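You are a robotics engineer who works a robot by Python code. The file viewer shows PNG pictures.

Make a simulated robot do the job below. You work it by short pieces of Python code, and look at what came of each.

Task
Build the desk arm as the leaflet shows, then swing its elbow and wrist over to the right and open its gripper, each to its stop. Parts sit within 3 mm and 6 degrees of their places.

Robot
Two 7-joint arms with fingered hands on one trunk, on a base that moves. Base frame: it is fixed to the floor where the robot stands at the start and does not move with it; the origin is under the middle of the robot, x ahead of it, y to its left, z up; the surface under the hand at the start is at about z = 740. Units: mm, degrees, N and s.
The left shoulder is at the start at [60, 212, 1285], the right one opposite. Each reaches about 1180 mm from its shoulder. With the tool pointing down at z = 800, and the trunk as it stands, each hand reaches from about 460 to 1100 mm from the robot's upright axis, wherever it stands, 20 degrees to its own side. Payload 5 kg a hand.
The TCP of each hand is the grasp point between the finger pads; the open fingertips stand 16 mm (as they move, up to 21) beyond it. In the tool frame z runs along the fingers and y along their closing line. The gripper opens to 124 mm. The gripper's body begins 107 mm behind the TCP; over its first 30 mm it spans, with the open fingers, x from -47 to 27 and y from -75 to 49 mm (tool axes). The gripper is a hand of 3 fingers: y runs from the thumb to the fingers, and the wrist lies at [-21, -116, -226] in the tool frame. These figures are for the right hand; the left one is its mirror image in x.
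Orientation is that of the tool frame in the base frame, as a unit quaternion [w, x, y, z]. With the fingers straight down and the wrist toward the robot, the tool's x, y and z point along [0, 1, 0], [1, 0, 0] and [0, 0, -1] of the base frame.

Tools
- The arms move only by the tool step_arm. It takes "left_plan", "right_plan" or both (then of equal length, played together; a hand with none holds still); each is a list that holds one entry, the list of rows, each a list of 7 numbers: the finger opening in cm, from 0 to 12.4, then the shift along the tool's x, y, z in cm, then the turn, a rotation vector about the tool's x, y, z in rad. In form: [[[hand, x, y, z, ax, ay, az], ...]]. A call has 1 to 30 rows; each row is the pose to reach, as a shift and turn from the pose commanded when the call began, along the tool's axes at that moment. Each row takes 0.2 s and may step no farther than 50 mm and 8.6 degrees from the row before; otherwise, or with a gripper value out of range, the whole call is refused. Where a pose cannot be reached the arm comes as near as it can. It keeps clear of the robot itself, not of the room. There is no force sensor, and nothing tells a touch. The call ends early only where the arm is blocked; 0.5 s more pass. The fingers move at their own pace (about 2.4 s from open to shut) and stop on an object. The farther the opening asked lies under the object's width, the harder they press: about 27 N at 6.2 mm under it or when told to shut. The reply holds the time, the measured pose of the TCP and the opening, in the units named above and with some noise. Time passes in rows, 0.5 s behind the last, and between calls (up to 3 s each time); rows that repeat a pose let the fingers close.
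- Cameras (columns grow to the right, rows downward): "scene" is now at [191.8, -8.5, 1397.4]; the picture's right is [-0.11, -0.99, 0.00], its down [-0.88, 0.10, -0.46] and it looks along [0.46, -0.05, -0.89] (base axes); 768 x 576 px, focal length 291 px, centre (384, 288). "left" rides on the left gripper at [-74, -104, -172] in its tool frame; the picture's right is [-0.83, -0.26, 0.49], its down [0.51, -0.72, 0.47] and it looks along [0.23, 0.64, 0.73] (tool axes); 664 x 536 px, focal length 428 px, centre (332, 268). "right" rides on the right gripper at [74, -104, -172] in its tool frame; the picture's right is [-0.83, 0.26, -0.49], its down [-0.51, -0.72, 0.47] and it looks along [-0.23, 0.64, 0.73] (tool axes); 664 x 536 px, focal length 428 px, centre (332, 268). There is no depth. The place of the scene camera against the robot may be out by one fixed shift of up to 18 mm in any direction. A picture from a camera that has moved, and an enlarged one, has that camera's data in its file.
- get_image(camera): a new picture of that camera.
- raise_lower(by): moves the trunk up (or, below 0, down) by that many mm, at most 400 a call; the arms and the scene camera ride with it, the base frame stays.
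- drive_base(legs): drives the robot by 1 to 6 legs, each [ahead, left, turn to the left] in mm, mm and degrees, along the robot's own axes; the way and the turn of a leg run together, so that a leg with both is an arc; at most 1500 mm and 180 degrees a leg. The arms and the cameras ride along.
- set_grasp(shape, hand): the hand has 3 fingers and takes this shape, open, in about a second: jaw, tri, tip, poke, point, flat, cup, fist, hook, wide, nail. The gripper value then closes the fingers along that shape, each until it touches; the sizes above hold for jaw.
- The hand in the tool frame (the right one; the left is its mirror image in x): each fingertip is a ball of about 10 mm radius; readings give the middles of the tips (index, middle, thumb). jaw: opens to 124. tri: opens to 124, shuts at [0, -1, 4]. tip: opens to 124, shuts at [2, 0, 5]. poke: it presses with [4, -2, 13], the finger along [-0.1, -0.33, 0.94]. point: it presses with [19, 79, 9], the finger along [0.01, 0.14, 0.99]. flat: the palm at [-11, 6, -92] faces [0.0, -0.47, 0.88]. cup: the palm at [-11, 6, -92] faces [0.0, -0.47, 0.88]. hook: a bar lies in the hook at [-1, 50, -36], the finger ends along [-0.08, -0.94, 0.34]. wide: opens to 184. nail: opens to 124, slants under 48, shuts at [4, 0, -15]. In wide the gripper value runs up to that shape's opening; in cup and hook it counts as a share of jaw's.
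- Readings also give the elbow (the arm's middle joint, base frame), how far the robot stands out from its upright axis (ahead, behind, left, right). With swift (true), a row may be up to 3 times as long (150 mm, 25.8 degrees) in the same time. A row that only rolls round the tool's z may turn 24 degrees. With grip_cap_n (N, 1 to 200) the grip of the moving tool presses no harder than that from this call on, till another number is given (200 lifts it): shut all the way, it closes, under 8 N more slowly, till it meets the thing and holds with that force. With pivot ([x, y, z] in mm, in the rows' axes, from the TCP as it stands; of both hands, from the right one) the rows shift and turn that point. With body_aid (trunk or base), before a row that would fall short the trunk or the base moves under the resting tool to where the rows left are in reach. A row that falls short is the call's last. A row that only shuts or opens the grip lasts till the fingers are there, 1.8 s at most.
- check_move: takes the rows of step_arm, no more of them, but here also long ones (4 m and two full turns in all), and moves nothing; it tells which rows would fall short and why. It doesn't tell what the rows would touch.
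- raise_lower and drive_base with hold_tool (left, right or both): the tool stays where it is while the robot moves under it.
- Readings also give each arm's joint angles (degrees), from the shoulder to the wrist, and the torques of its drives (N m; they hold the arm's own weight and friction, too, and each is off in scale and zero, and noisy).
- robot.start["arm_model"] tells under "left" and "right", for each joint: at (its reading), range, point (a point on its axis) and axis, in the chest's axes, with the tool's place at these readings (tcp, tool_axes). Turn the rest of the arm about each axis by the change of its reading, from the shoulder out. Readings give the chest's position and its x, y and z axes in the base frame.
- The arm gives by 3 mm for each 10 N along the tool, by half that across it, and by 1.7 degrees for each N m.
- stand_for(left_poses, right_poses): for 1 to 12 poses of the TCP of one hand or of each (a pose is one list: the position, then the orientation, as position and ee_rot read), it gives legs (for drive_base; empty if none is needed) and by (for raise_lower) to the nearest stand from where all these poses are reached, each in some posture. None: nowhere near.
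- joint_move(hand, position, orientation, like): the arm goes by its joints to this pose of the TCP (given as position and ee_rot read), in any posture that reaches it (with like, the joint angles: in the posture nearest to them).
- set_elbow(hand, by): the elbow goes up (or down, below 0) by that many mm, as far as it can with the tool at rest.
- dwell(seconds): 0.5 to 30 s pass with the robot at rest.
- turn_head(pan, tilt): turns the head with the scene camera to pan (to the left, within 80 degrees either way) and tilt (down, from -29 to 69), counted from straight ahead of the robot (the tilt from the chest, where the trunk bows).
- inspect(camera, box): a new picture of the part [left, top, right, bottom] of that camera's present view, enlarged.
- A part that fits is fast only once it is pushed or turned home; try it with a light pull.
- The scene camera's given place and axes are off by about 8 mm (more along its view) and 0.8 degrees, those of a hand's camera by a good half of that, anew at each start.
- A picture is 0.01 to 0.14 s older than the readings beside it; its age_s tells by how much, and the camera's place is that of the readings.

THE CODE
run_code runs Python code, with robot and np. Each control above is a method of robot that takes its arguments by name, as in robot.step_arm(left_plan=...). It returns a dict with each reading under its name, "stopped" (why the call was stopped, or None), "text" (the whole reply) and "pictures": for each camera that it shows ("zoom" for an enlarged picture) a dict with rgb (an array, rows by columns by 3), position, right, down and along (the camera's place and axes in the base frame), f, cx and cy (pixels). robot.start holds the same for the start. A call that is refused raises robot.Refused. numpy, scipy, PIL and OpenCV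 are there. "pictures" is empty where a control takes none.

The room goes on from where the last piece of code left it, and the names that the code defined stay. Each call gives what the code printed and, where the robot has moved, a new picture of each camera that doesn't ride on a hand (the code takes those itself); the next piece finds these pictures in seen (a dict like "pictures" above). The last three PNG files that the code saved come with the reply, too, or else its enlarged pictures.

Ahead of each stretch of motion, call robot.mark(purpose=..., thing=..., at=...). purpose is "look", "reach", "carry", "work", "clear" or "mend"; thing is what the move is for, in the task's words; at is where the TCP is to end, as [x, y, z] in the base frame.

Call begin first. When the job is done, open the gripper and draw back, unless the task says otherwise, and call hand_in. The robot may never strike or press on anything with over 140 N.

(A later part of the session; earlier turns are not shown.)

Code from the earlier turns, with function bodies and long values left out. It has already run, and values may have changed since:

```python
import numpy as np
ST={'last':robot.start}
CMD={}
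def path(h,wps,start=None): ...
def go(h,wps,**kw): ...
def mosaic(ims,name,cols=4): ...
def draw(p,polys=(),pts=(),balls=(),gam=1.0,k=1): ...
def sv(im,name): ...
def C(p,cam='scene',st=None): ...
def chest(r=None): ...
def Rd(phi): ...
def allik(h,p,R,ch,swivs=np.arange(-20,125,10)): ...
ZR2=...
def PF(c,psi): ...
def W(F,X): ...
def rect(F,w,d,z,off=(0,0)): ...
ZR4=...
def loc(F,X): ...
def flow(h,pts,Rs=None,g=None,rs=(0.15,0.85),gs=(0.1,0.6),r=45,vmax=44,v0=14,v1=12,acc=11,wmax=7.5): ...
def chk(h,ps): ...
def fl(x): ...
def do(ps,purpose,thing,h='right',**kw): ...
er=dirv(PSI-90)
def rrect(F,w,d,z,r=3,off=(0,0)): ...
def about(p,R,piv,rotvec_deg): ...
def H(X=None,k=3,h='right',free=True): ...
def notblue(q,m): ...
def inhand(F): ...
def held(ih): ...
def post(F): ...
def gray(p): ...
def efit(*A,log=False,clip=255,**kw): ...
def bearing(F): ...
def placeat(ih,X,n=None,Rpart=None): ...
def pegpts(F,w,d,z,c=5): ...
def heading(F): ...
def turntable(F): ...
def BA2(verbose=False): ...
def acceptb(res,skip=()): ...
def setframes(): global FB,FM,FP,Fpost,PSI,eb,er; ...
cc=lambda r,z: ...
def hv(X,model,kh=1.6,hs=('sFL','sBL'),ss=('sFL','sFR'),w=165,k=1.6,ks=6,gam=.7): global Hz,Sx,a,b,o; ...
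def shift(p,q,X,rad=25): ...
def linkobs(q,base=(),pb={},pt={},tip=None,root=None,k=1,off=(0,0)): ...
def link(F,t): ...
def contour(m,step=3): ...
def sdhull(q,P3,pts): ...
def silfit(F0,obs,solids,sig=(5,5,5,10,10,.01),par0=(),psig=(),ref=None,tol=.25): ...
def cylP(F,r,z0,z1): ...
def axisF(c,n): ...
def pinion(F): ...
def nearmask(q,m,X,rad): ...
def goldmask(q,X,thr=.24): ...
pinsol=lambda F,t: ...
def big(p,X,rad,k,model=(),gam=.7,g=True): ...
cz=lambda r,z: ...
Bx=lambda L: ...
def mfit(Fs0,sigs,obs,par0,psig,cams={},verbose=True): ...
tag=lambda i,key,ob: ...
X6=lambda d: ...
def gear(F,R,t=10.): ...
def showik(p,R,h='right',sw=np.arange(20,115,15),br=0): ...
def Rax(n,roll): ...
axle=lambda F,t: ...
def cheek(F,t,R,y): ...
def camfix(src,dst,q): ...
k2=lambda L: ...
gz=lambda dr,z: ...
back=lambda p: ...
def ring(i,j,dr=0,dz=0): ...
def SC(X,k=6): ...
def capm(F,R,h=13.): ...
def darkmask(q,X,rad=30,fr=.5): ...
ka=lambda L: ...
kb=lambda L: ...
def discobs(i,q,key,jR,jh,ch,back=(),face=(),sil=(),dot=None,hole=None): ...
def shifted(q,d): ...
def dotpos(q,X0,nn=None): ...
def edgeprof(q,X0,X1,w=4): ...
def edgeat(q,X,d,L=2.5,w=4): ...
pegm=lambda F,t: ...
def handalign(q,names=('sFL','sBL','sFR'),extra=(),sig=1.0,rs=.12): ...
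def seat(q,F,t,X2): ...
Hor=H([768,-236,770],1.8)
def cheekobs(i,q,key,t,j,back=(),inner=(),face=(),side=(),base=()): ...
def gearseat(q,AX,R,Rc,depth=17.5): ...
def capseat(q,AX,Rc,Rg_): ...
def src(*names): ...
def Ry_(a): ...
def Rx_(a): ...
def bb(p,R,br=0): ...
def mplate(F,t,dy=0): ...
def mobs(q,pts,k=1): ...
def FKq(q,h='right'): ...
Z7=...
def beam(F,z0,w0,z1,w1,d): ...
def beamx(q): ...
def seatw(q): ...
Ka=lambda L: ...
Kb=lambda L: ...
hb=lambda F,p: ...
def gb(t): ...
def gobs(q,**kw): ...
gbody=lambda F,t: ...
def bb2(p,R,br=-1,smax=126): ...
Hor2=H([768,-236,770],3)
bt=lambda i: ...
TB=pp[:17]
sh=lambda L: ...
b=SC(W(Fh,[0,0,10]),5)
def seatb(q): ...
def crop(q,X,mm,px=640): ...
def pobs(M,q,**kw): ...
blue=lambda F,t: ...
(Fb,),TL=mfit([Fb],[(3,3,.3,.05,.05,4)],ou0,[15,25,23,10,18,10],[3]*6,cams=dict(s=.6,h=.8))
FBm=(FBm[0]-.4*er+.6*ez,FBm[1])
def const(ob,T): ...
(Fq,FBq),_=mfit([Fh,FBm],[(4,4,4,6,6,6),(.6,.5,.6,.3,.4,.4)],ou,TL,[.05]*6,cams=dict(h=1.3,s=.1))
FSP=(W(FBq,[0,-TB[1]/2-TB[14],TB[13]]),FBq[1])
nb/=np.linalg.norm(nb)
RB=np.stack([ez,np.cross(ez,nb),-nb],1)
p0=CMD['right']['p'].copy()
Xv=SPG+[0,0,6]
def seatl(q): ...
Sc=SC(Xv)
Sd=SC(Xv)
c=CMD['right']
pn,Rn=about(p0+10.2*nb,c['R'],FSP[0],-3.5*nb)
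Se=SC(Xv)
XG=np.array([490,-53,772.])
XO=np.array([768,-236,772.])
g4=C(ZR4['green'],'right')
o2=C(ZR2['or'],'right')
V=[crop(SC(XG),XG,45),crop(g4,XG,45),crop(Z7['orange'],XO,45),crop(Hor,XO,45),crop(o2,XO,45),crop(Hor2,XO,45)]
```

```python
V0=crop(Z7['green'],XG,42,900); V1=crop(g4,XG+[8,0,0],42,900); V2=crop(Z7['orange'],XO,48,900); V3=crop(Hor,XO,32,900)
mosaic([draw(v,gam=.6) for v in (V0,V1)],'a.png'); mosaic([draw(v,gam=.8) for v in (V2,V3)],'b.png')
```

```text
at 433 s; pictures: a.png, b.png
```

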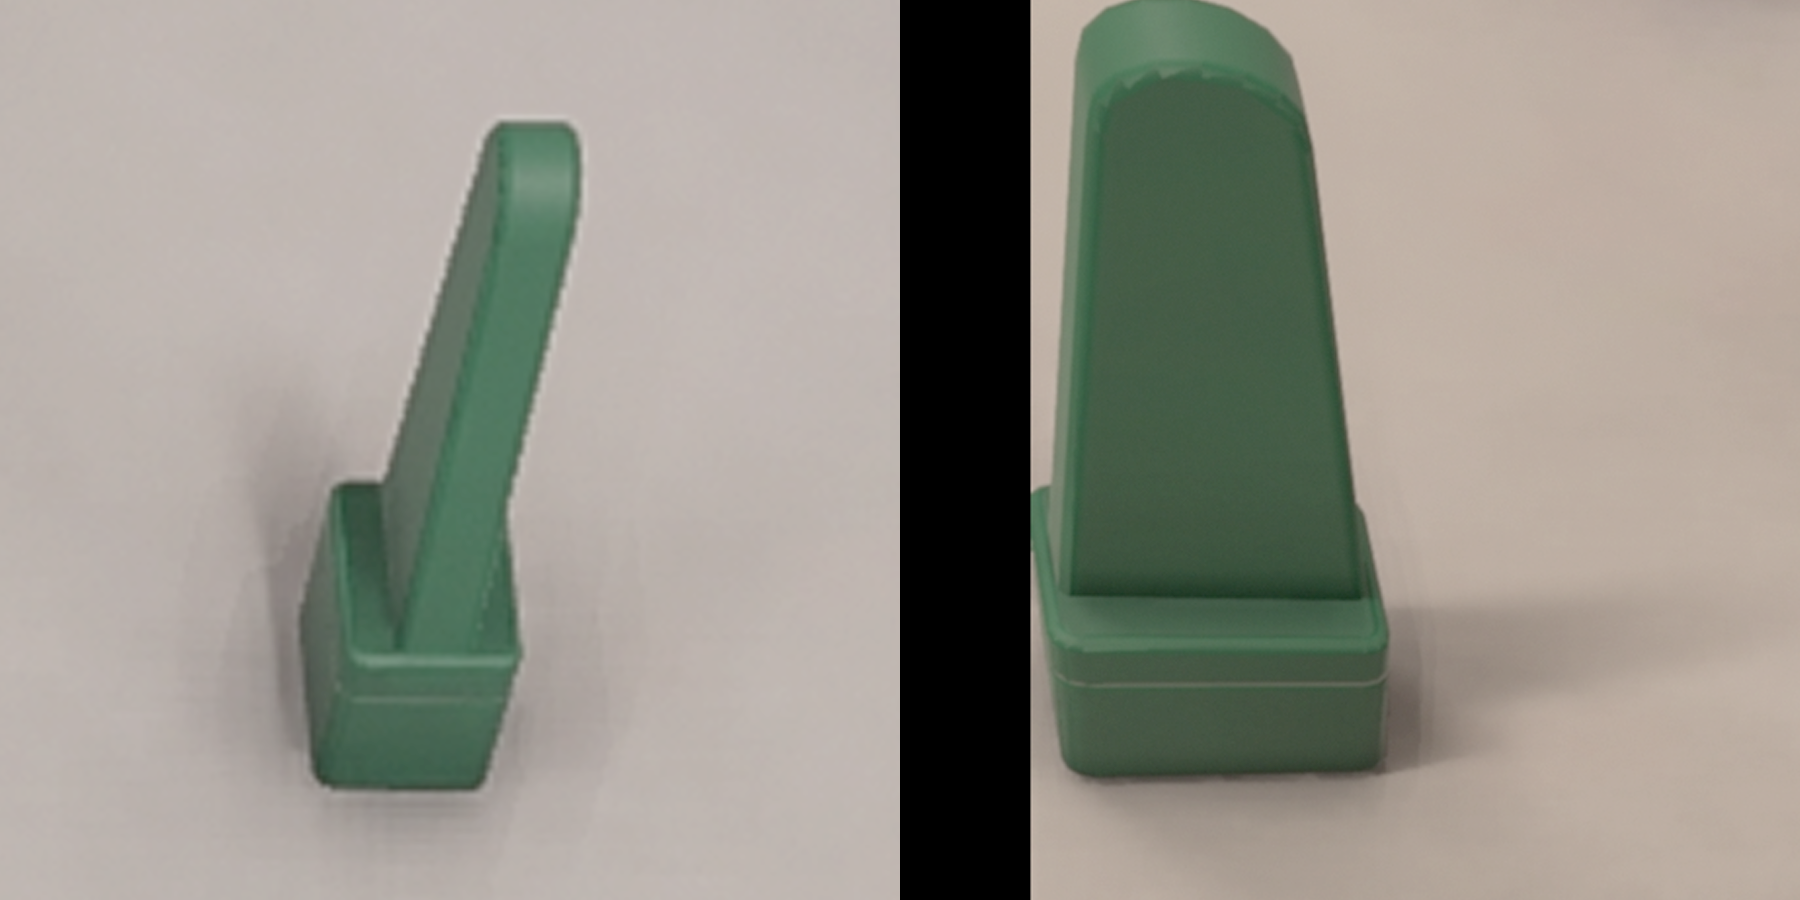

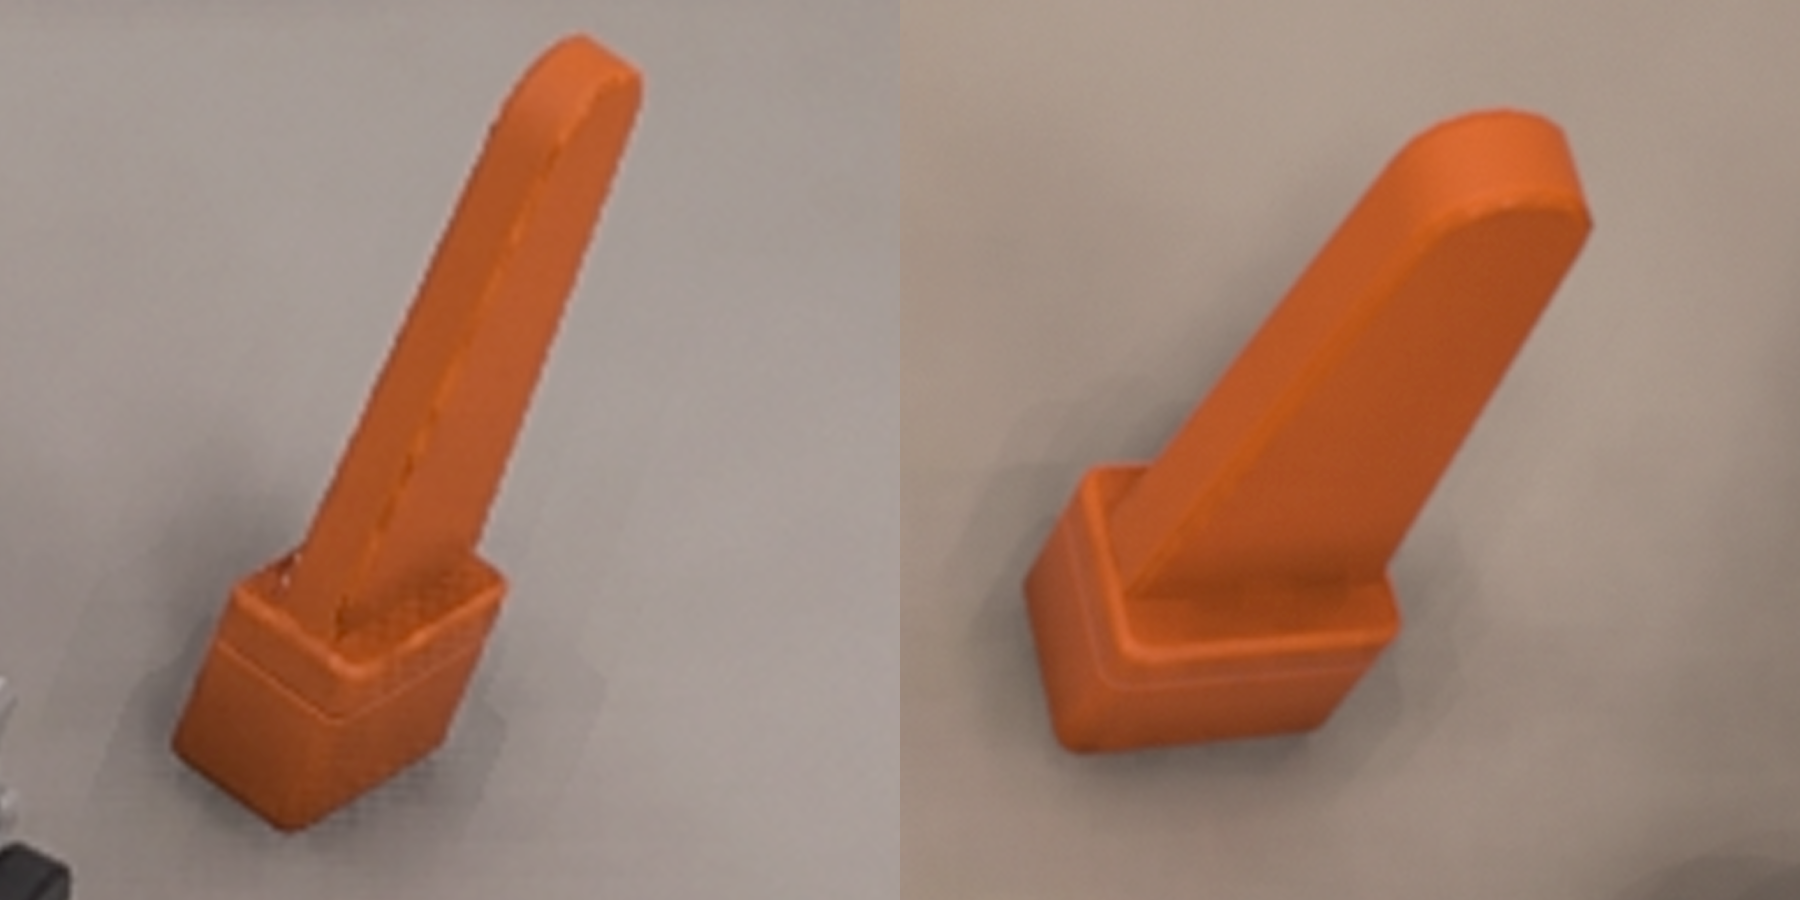

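```python
def blade(F,t,s):
    R=t[6]; zc_=t[7]-R; a0=np.arctan2(t[5]/2-R,zc_-t[2]); th=np.linspace(a0,np.pi-a0,24)
    P=[[t[5]/2,t[2]]]+[[R*np.cos(x),zc_+R*np.sin(x)] for x in th]+[[-t[5]/2,t[2]]]
    return W(F,[[s*(t[4]/2-.3),y,z] for y,z in P])
FGM=dict(base=lambda F,t:rrect(F,t[0],t[1],0,1.5),top=lambda F,t:rrect(F,t[0]-.5,t[1]-.5,t[2]-.4,1.5),seam=lambda F,t:rrect(F,t[0],t[1],t[3],1.5),root=lambda F,t:rect(F,t[4],t[5],t[2]),fp=lambda F,t:blade(F,t,1),fm=lambda F,t:blade(F,t,-1))
fing=lambda F,t:[(FGM[k](F,t),c) for k,c in dict(base=0,top=0,seam=3,fp=2,fm=4).items()]
of0=tag(0,'s',pobs(FGM,V0,base=[(315,772),(330,787),(400,789),(470,790),(486,778),(301,625),(306,700)],top=[(334,492),(350,483),(343,580),(352,655),(365,662),(440,662),(510,662),(520,650),(512,550)],seam=[(345,697),(420,701),(500,700)],fm=[(400,640),(450,410),(500,200),(385,480),(432,310),(480,155),(500,124)],fp=[(478,630),(530,410),(578,205),(572,128)]))
of0+=tag(0,'h',pobs(FGM,V1,base=[(165,762),(185,775),(320,773),(465,770),(484,758)],top=[(152,630),(175,645),(320,647),(470,647),(488,630),(465,515)],seam=[(165,681),(320,685),(478,683)],root={1:(170,596),2:(462,599)},fp=[(180,400),(192,130),(230,78),(290,66),(360,85),(405,130),(433,350)],fm=[(178,50),(215,8),(350,18),(392,58),(160,350)]))
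of1=tag(1,'s2',pobs(FGM,V2,base=[(172,745),(230,793),(285,830),(300,828),(370,785),(440,742)],top=[(235,592),(290,635),(345,670),(365,665),(440,625),(505,590),(490,565)],seam=[(220,645),(280,690),(335,720),(400,685),(480,640)],fp=[(340,625),(430,430),(550,150),(590,95),(625,72),(643,85),(610,180),(545,370),(478,545)],fm=[(300,555),(400,340),(500,115),(545,55),(580,35)]))
of1+=tag(1,'h2',pobs(FGM,V3,base=[(125,590),(145,680),(162,742),(180,753),(300,741),(415,730)],top=[(188,475),(210,560),(228,648),(250,657),(370,645),(490,635),(500,620),(230,467)],seam=[(205,675),(225,686),(350,672),(470,660)],root={1:(232,597),2:(488,578)},fp=[(330,480),(510,255),(560,210),(620,197),(675,205),(692,225),(600,390)],fm=[(250,465),(380,300),(500,155),(550,118),(610,108),(655,122)]))
(Fgr,For),TF=mfit([PF([490,-53,740.6],3),PF([768,-236,740.8],-48)],[(5,5,.3,.05,.05,6)]*2,of0+of1,[15,24,15,11,7,21,6,68],[3]*8,cams=dict(s=.6,h=2,s2=.8,h2=1.2))
mosaic([draw(v,fing(F,TF),gam=.7) for v,F in ((V0,Fgr),(V3,For))],'a.png')
```

```text
pose 0 [490.06 -53.33 740.65] head 5.78 axis [-0.03  0.02 57.3 ] sd [0.59 0.8  0.3  0.06 0.05 0.39]
pose 1 [ 767.87 -234.13  740.81] head -45.97 axis [-0.    0.02 57.3 ] sd [0.91 1.07 0.29 0.05 0.05 0.51]
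par [15.61 21.9  16.8  11.71  6.85 18.94  5.79 68.61] sd [0.14 0.15 0.13 0.14 0.11 0.24 0.1  0.19]
cams {'s': array([-0.07, -0.05, -0.1 ]), 'h': array([ 0.84,  0.58, -0.9 ]), 's2': array([-0.43, -0.04, -0.47]), 'h2': array([ 1.05, -0.02,  1.15])}
res [-0.08 -0.01  0.07  0.09 -0.04 -0.11  0.11 -0.06 -0.38 -0.07 -0.    0.02 -0.09 -0.04  0.12  0.42 -0.01  0.04 -0.1   0.19  0.63  0.3  -0.01 -0.3  -0.08 -0.19
 -0.28 -0.07 -0.12  0.12 -0.25  0.01  0.08  0.1  -0.03  0.    0.08  0.19  0.16  0.18  0.39 -0.17  0.01  0.   -0.33  0.1   0.07  0.18 -0.24  0.15  0.05  0.24
  0.09 -0.27 -0.2   0.22 -0.23 -0.09  0.04  0.46 -0.2   0.07  0.02 -0.13 -0.21 -0.25  0.15  0.21 -0.09 -0.64 -0.17  0.22  0.02  0.17  0.39 -0.07 -0.19  0.11
 -0.34 -0.42  0.4   0.38  0.12 -0.08 -0.16  0.48  0.33 -0.04 -0.34 -0.17 -0.15 -0.04 -0.01 -0.05 -0.16  0.11  0.11  0.16  0.08 -0.4   0.11  0.29  0.11  0.12
 -0.12 -0.14 -0.06  0.06 -0.19 -0.29  0.1   0.17 -0.7   0.32 -0.22  0.    0.31  0.01 -0.18 -0.2   0.19  0.33  0.19 -0.28  0.14  0.09 -0.09]
at 433 s; pictures: a.png
```

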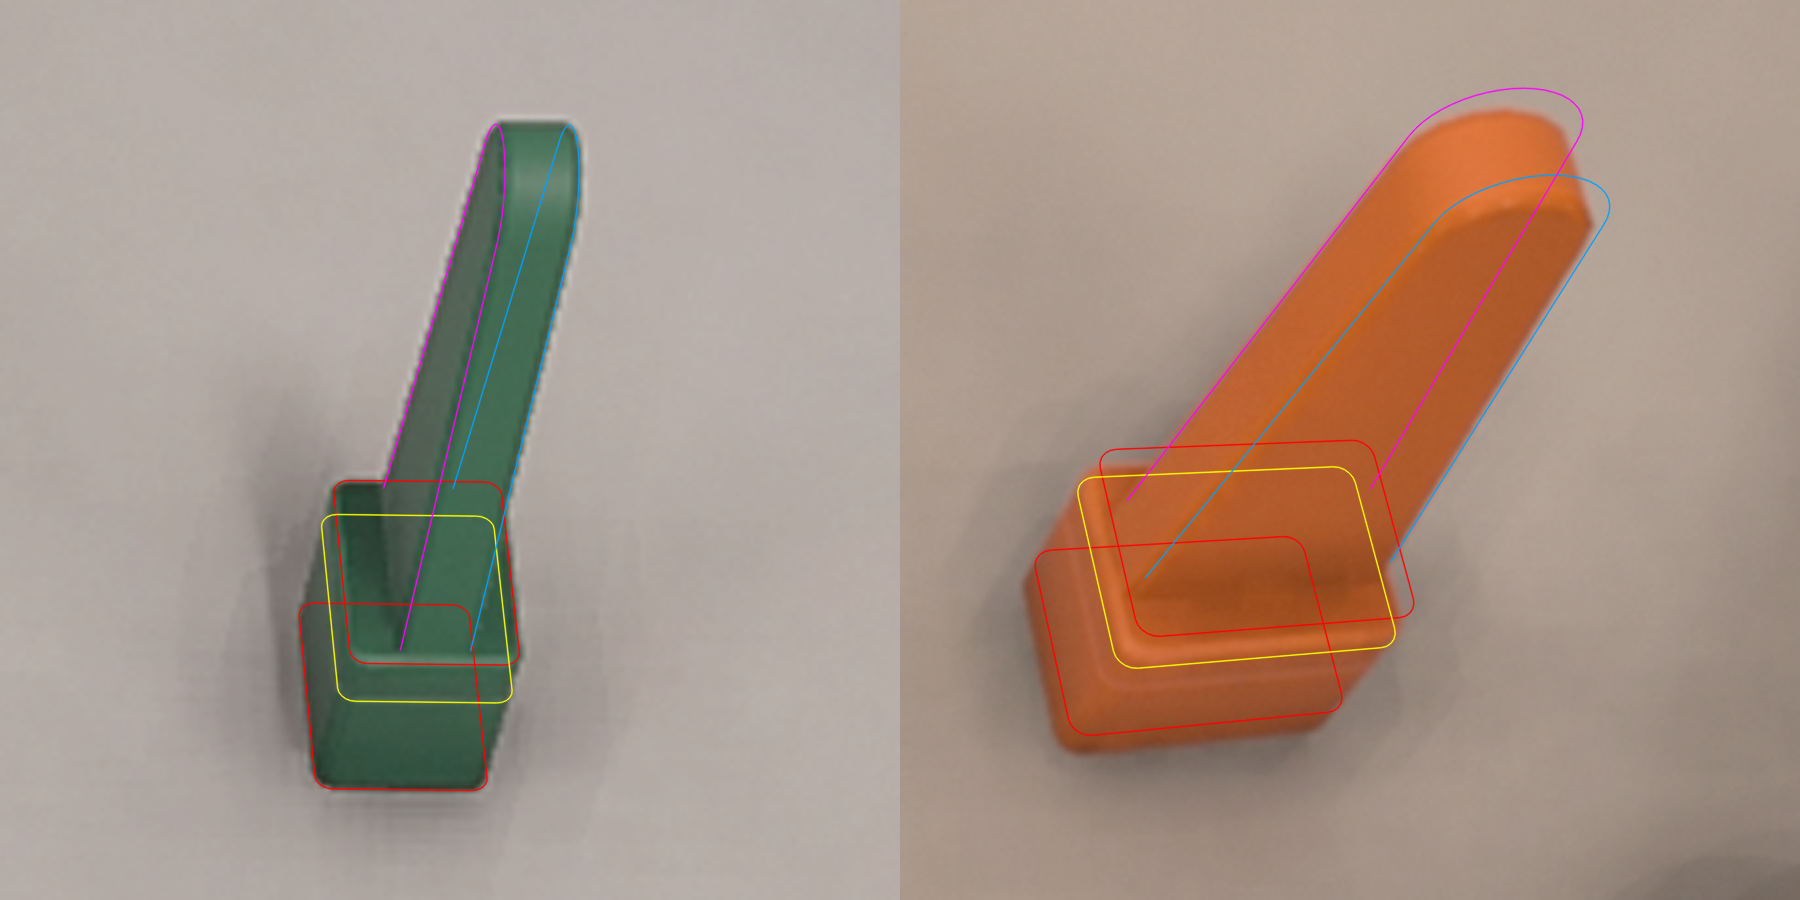

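```python
c=CMD['right']; pn=c['p']-.5*nb
robot.mark(purpose='clear',thing='blue box',at=fl(pn-32*nb))
go('right',[dict(p=pn,g=42,n=2)],quiet=True)
Rg=Rd(heading(Fgr))@Rx_(-2.5); pg=W(Fgr,[0,0,17.8])-1.5*Rg[:,0]; ph=pg+[0,0,18]
ps=flow('right',[pn-34*nb,pn-30*nb+80*er-[0,0,12],[470,-40,980],pg+[0,0,110],ph],Rs=[Rg],g=38,gs=(.3,.6),rs=(.07,.74),r=35,v0=9,v1=8,wmax=8)
ch=chest()
for p,R,g in ps[::2]:
    s=allik('right',p,R,ch,[110]); print(np.round(p),'cam',np.round(p+R@[74,-104,-172]),'index',np.round(loc(FBm,p+R@[3,31,17])),[np.round(o_[1]).astype(int).tolist() for o_ in s if o_[1][5]<0 and o_[1][0]>0][:1])
print(len(ps)); chk('right',ps)
```

```text
[ 331.  202. 1123.] cam [ 191.   57. 1050.] index [-31. -35.  13.] [[122, 37, -123, 137, -27, -65, 27]]
[ 320.  165. 1118.] cam [ 164.   36. 1049.] index [  4. -51.   9.] [[123, 39, -124, 141, -26, -70, 31]]
[ 335.  123. 1107.] cam [ 150.   29. 1055.] index [ 51. -40.   1.] [[124, 42, -125, 142, -20, -76, 41]]
[ 359.   90. 1086.] cam [ 154.   32. 1057.] index [ 93. -20. -20.] [[124, 43, -125, 141, -13, -79, 52]]
[ 385.   60. 1061.] cam [ 172.   38. 1064.] index [132.   2. -45.] [[125, 45, -125, 138, -4, -79, 63]]
[ 410.   30. 1037.] cam [ 200.   40. 1076.] index [172.  24. -72.] [[126, 47, -124, 135, 5, -77, 72]]
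[ 436.   -0. 1013.] cam [ 239.   35. 1090.] index [211.  44. -99.] [[128, 50, -124, 130, 15, -72, 79]]
[461. -29. 986.] cam [ 288.   24. 1102.] index [ 249.   62. -129.] [[128, 52, -124, 124, 26, -66, 84]]
[476. -44. 946.] cam [ 336.   17. 1096.] index [ 271.   73. -173.] [[126, 52, -123, 118, 36, -61, 89]]
[487. -52. 886.] cam [ 368.   10. 1053.] index [ 282.   81. -237.] [[119, 52, -122, 112, 38, -57, 92]]
[490. -55. 812.] cam [372.   8. 979.] index [ 286.   83. -310.] [[110, 50, -120, 107, 31, -54, 94]]
[490. -55. 776.] cam [372.   8. 944.] index [ 286.   83. -346.] [[106, 49, -119, 104, 28, -53, 96]]
23
every row is in reach
at 435 s; pictures: scene
```

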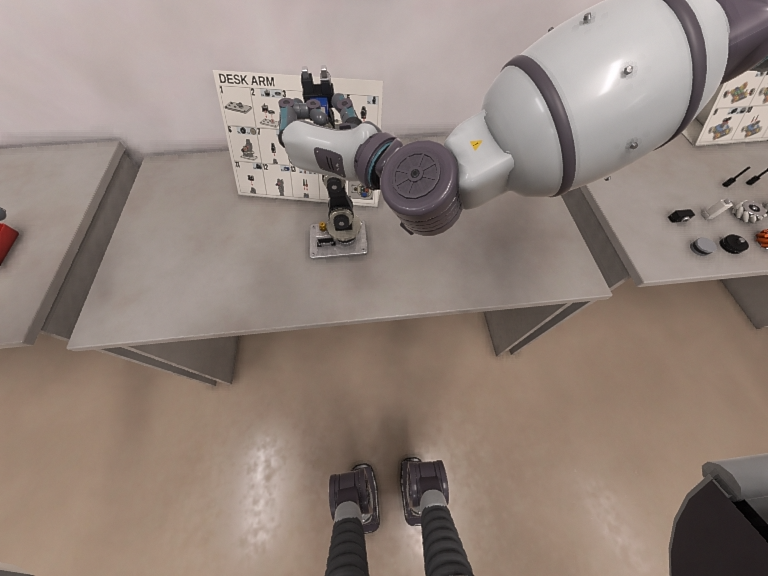

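```python
ps=flow('right',[pn-39*nb,pn-30*nb+85*er-[0,0,16],[470,-40,980],pg+[0,0,110],ph],Rs=[Rg],g=38,gs=(.3,.6),rs=(.07,.74),r=26,v0=9,v1=8,wmax=8)
print([np.round(loc(FBm,p+R@[3,31,17])).tolist() for p,R,g in ps[:6]])
do(ps,'reach','green finger'); print(ST['last']['right_fingertips'])
hv(W(Fgr,[0,0,22]),fing(Fgr,TF),kh=2,hs=(),ss=(),w=100,gam=.7)
Sbl=SC(W(FBm,[0,-15,22]),6); B=big(Sbl,W(FBm,[0,-12,22]),175,3)
sv(draw(B,gbody(FBq,TB)+blue((FSP[0]+8*nb,RB),TL),gam=.55),'c.png')
```

```text
[[-31.0, -35.0, 13.0], [-23.0, -56.0, 12.0], [0.0, -54.0, 9.0], [25.0, -49.0, 5.0], [49.0, -44.0, 1.0], [71.0, -35.0, -8.0]]
every row is in reach
right tcp [492.33 -53.9  775.19] err [ 2.13  0.92 -1.25] (read [ 1.7   0.42 -1.55] ) aerr [ 0.24  0.07 -0.05] w 39.2 q [  95.   52. -103.  104.   28.  -57.   87.]
[[1.4, 28.7, 5.1], [-12.7, -2.7, -57.2], [-0.1, -29.2, 3.2]]
at 440 s; pictures: scene, a.png, b.png, c.png
```

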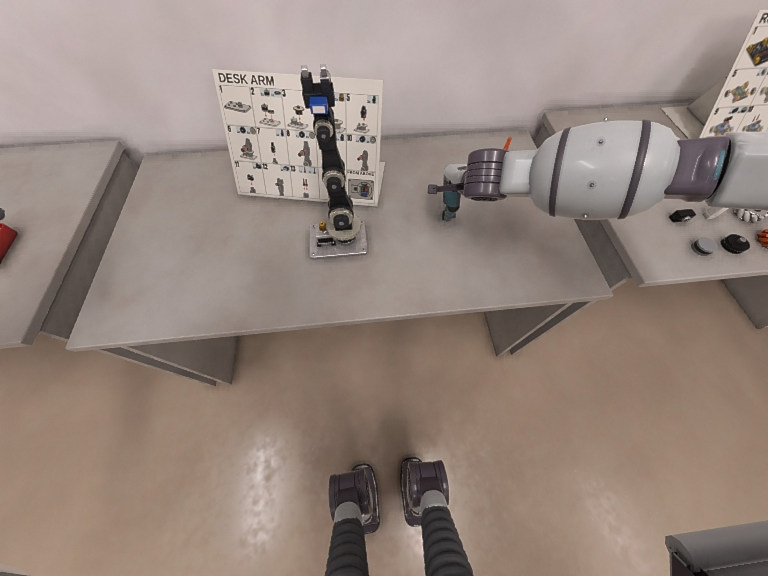

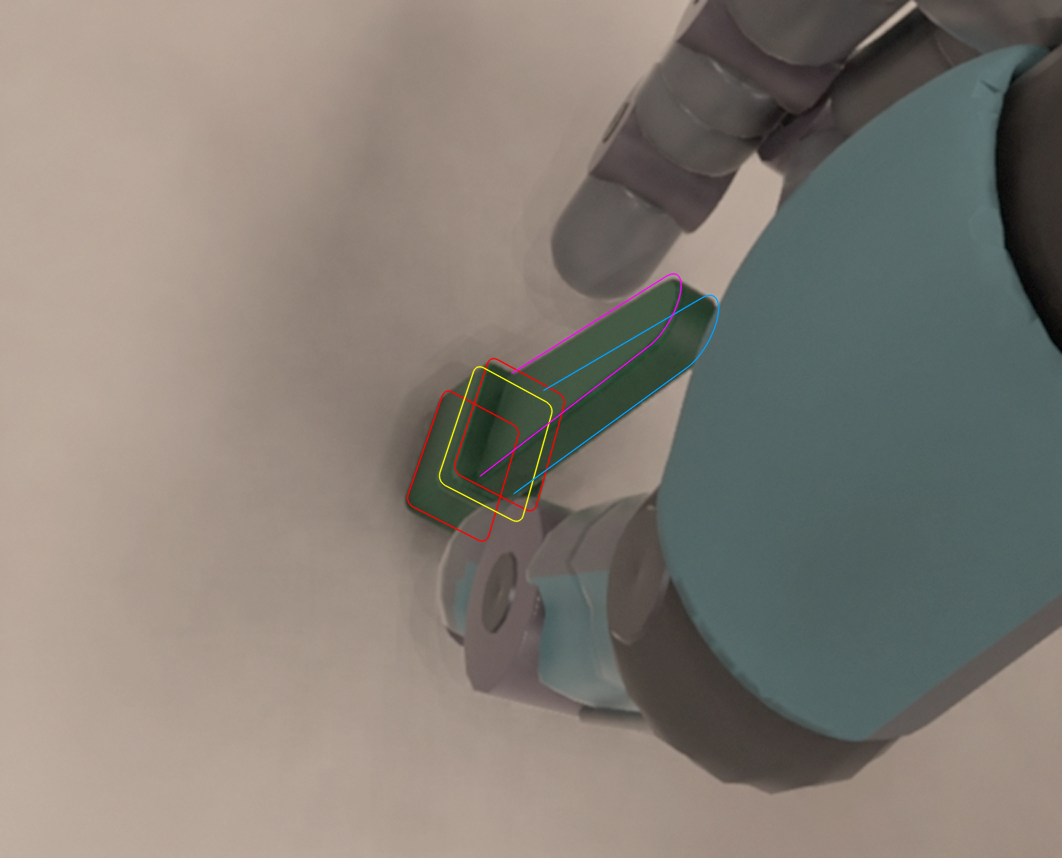

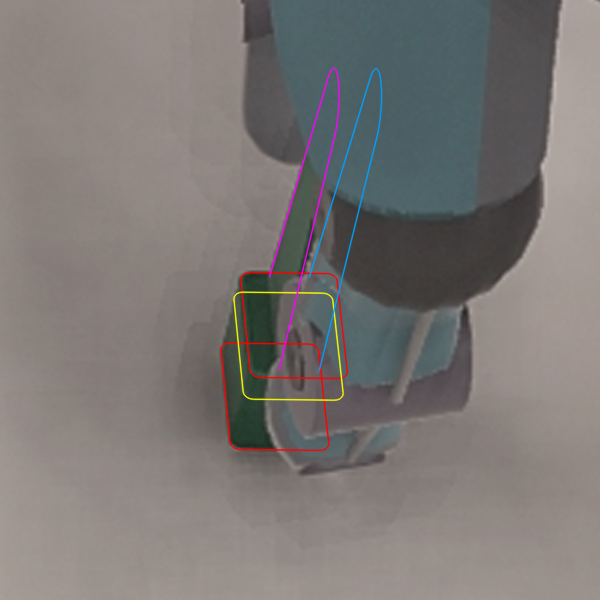

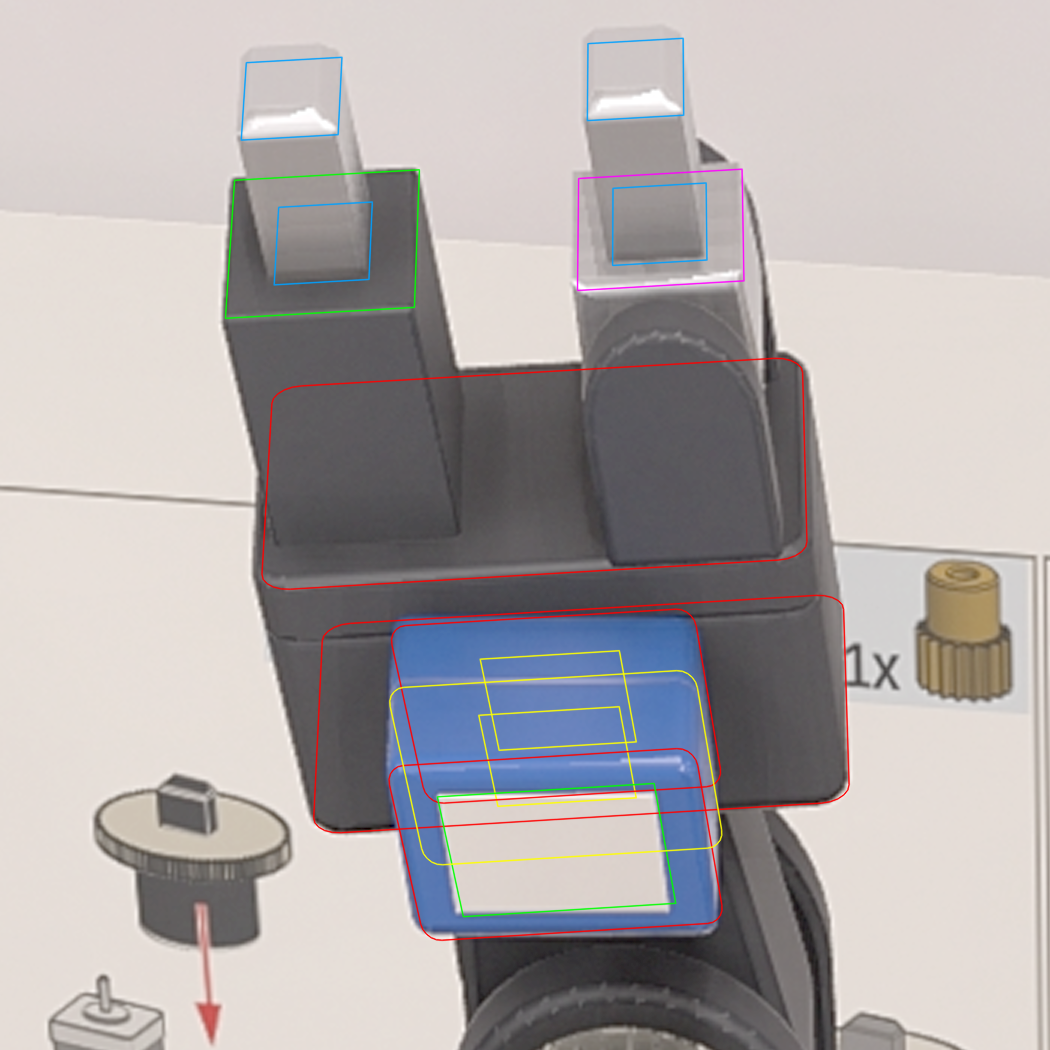

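```python
pg2=pg-1.3*Rg[:,1]-.3*Rg[:,0]+[0,0,.6]
do(path('right',[dict(p=pg2+[0,0,5],v=7),dict(p=pg2,g=31,n=2)]),'reach','green finger'); print(ST['last']['right_fingertips'])
go('right',[dict(g=24,n=1),dict(g=12,n=3)],grip_cap_n=18); print(ST['last']['right_fingertips'])
do(path('right',[dict(p=pg2+[0,0,5],n=1),dict(p=pg2+[0,0,25],v=10)]),'carry','green finger'); print(ST['last']['right_fingertips'])
c=CMD['right']; Fh=(c['p']+c['R']@[1.5,0,0]-[0,0,17.8],Fgr[1])
hv(W(Fh,[0,0,22]),fing(Fh,TF),kh=2,hs=(),ss=(),w=100,gam=.6)
```

```text
every row is in reach
right tcp [488.07 -53.67 759.52] err [-0.87  1.58  0.53] (read [ 0.16  1.25 -0.49] ) aerr [ 0.19  0.04 -0.01] w 32.3 q [  93.   52. -103.  103.   26.  -56.   87.]
[[2.2, 25.5, 4.0], [-11.6, -3.7, -57.5], [0.3, -24.0, 3.2]]
right tcp [488.1  -53.79 759.55] err [-0.83  1.46  0.56] (read [ 0.16  1.15 -0.39] ) aerr [ 0.19  0.02 -0.01] w 22.3 q [  93.   52. -103.  104.   26.  -56.   87.]
[[2.1, 17.8, 3.7], [-13.0, -3.7, -69.3], [-1.0, -17.9, 3.2]]
every row is in reach
right tcp [488.99 -53.92 784.63] err [0.05 1.33 0.64] (read [1.66 0.35 0.31] ) aerr [ 0.17 -0.06 -0.15] w 22.3 q [  96.   52. -103.  106.   28.  -57.   86.]
[[2.1, 17.8, 3.7], [-12.7, -2.9, -71.8], [-1.0, -17.9, 3.2]]
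at 445 s; pictures: scene, a.png, b.png
```

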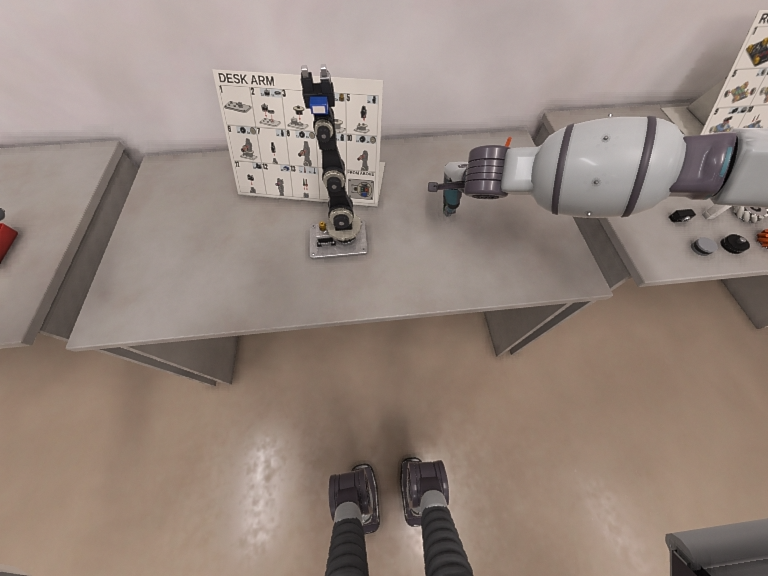

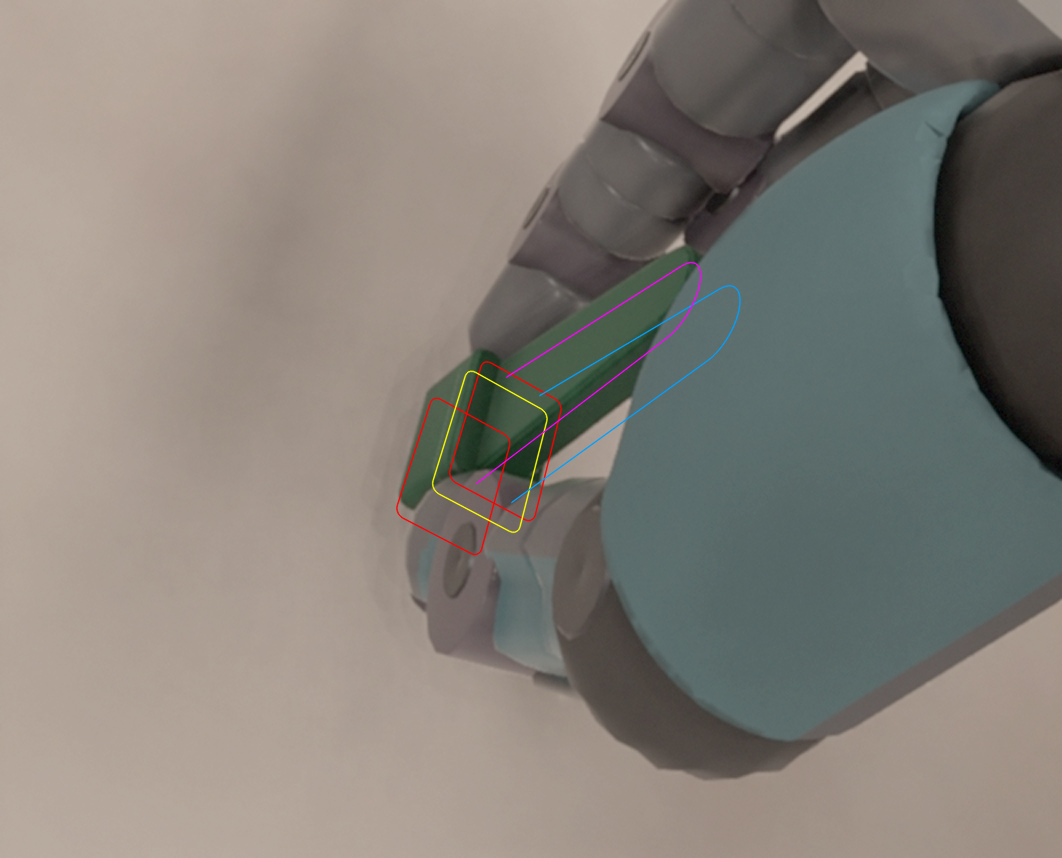

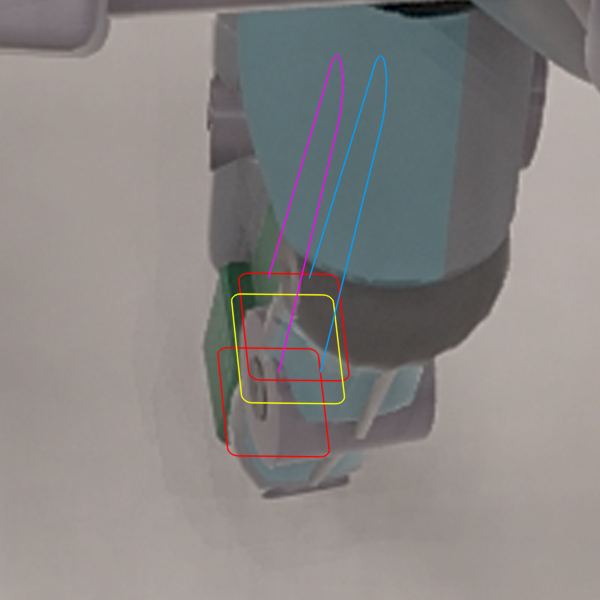

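```python
Hq=H(W(Fh,[0,0,28]),3.2); A=big(Hq,W(Fh,[0,0,30]),262,2); B=big(b,W(Fh,[0,0,15]),60,8)
sv(draw(A,[],gam=.5),'a.png'); sv(draw(B,[],gam=.5),'b.png')
```

```text
at 445 s; pictures: a.png, b.png
```

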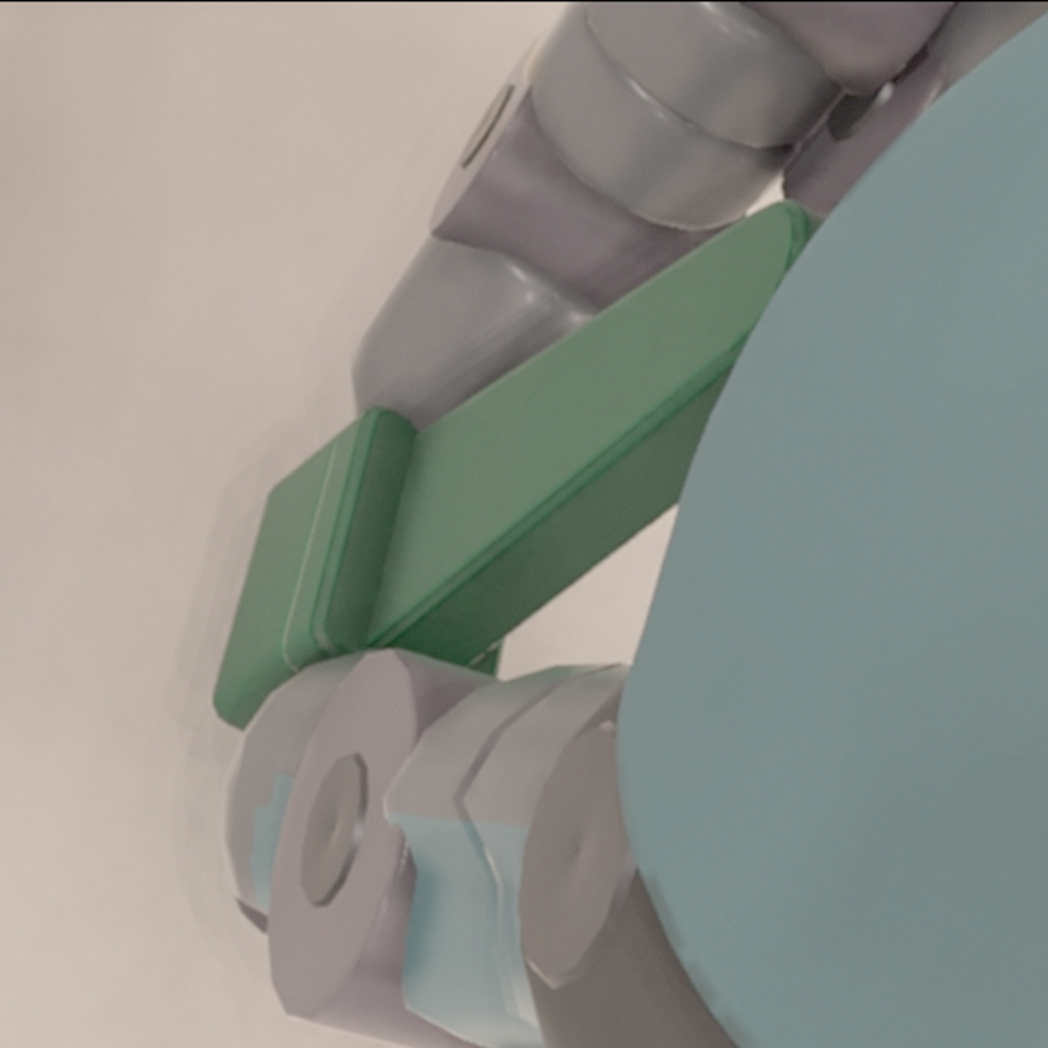

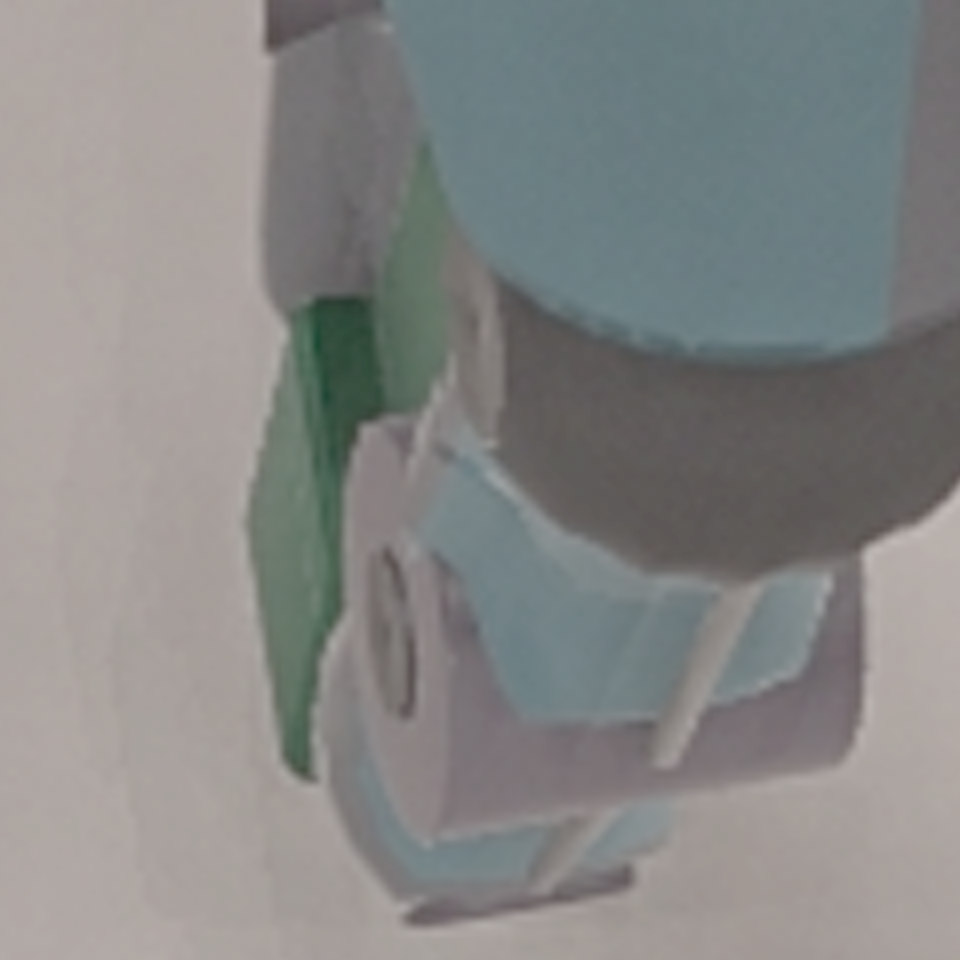

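```python
GA=dict(base=[(270,495),(243,595),(215,700),(225,720),(240,729)],seam=[(333,450),(310,555),(286,650),(294,667)],top=[(372,412),(385,408),(410,422),(347,530),(320,635),(328,650),(500,662)],root={3:(418,432),0:(368,648)},fm=[(430,425),(600,313),(740,220),(780,203),(798,225),(790,268),(740,355),(560,497),(385,640)],fp=[(672,505),(590,570),(500,640)])
of2=tag(2,'h3',pobs(FGM,A,**GA))+tag(2,'s3',pobs(FGM,B,base=[(249,520),(265,650),(285,765),(305,780)],top=[(298,315),(315,300),(360,297),(325,480)],fm=[(378,300),(402,210),(425,145)]))
(Fgr,For,Fq),TF=mfit([Fgr,For,Fh],[(5,5,.3,.05,.05,6)]*2+[(3,3,.8,5,5,8)],of0+of1+of2,TF,[3]*8,cams=dict(s=.6,h=2,s2=.8,h2=1.2,h3=.3,s3=1.2),verbose=False)
c=CMD['right']; print(Fq[0],heading(Fq),Fq[1][:,2]*57.3,TF)
ih=inhand(Fq); print(ih[0]); A_g0=A
FLP=(W(FBq,[TB[3],0,TB[7]]),FBq[1]); FRP=(W(FBq,[TB[4],0,TB[7]]),FBq[1]); Rpt=PF([0,0,0],12.5)[1]
p1,R1=placeat(ih,FLP[0]+[0,0,11.5+6],Rpart=Rpt); print(p1,bb2(p1,R1))
ps=flow('right',[np.r_[c['p'][:2],900],[462,-15,1130],[420,110,1212],np.r_[p1[:2],1205],p1],Rs=[R1],rs=(.2,.85),r=50,v0=10,v1=7,vmax=40,acc=8)
for p,R,g in ps[::2]: print(np.round(p),'wrist',np.round(p+R@[-21,-116,-226]),'cam',np.round(p+R@[74,-104,-172]),'base',np.round(loc(FBq,p+R@ih[0])))
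print(len(ps)); chk('right',ps)
sv(draw(A,fing(Fq,TF),gam=.5),'a.png')
```

```text
[491.34 -53.06 765.85] 8.935156662503429 [-0.43  0.81 57.29] [15.61 21.84 16.82 11.74  6.84 18.95  5.79 68.58]
[ 1.93  1.82 18.24]
[ 374.78  223.8  1180.97] (105, 32, [134, 26, -99, 112, 68, -83, 93])
[489. -55. 797.] wrist [ 366.  -89. 1018.] cam [371.   7. 965.] base [ 282.   52. -328.]
[489. -55. 846.] wrist [ 366.  -89. 1067.] cam [ 371.    7. 1013.] base [ 283.   52. -280.]
[486. -51. 919.] wrist [ 363.  -85. 1140.] cam [ 368.   11. 1086.] base [ 278.   50. -206.]
[478. -39. 994.] wrist [ 356.  -75. 1215.] cam [ 359.   22. 1162.] base [ 264.   45. -131.]
[ 469.  -26. 1069.] wrist [ 348.  -63. 1290.] cam [ 350.   33. 1237.] base [250.  39. -56.]
[ 456.    3. 1137.] wrist [ 336.  -37. 1358.] cam [ 337.   60. 1306.] base [219.  33.  12.]
[ 436.   62. 1181.] wrist [ 316.   21. 1402.] cam [ 316.  117. 1349.] base [157.  26.  56.]
[ 412.  129. 1208.] wrist [ 293.   85. 1429.] cam [ 292.  182. 1377.] base [87. 17. 83.]
[ 387.  194. 1207.] wrist [ 268.  149. 1428.] cam [ 266.  246. 1376.] base [18.  5. 82.]
[ 375.  224. 1191.] wrist [ 256.  180. 1412.] cam [ 254.  276. 1360.] base [-14.   0.  67.]
20
every row is in reach
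at 445 s; pictures: scene, a.png
```

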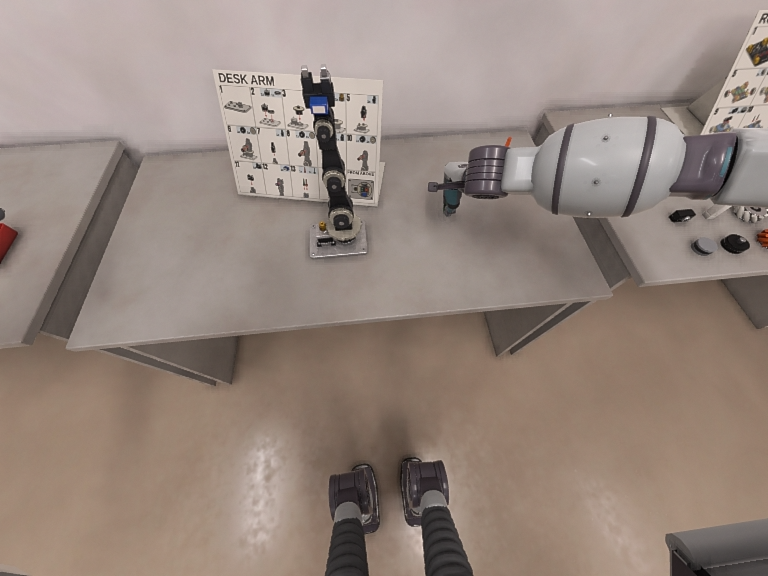

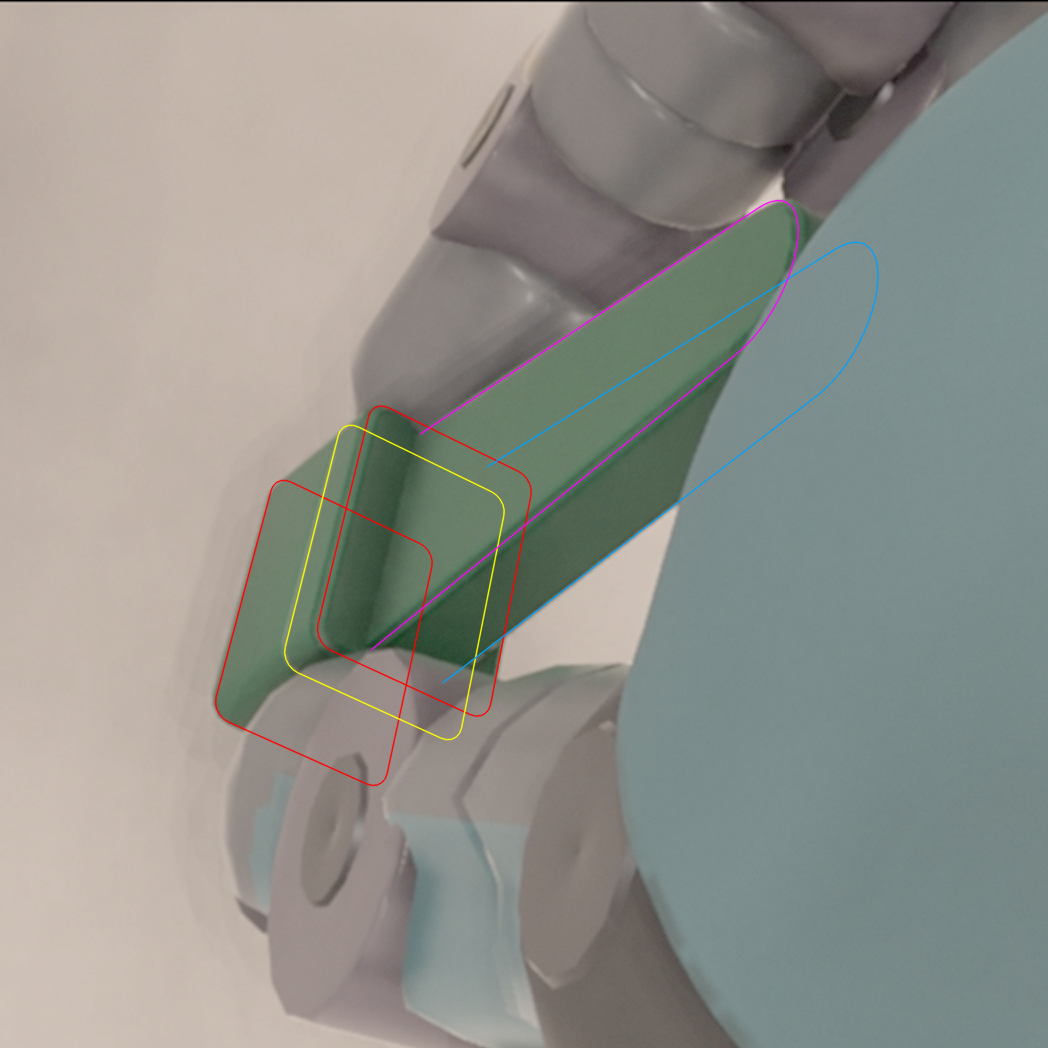

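```python
do(ps,'carry','green finger'); print(ST['last']['right_fingertips'])
Fh=held(ih); Xm=W(Fh,[0,0,2])
Hh=H(Xm,1.5); Hh2=handalign(Hh,('sFL','sBL','sFR'),sig=1.2,rs=.12)
Hq=camfix(Hh,Hh2,H(Xm,2.3)); b=SC(Xm,6)
A=big(Hq,Xm,262,2); B=big(b,Xm-[0,0,5]+10*er,175,3)
sv(draw(A,[],gam=.5),'a.png'); sv(draw(B,fing(Fh,TF)+gbody(FBq,TB),gam=.55),'b.png'); sv(draw(A,fing(Fh,TF)+gbody(FBq,TB),gam=.5),'c.png')
```

```text
every row is in reach
right tcp [ 372.83  222.52 1182.39] err [-1.95 -1.28  1.42] (read [-1.48 -0.5   1.03] ) aerr [-0.16 -0.23  0.01] w 20.9 q [124.  27. -89. 112.  63. -91.  89.]
[[2.1, 17.8, 3.7], [-12.7, -2.9, -71.8], [0.9, -18.5, 3.0]]
miss sFR None
cam shift [-0.95 -0.67  1.17 -0.06  0.05 -0.04] res [-0.04  0.06  0.05 -0.06]
at 449 s; pictures: scene, a.png, b.png, c.png
```

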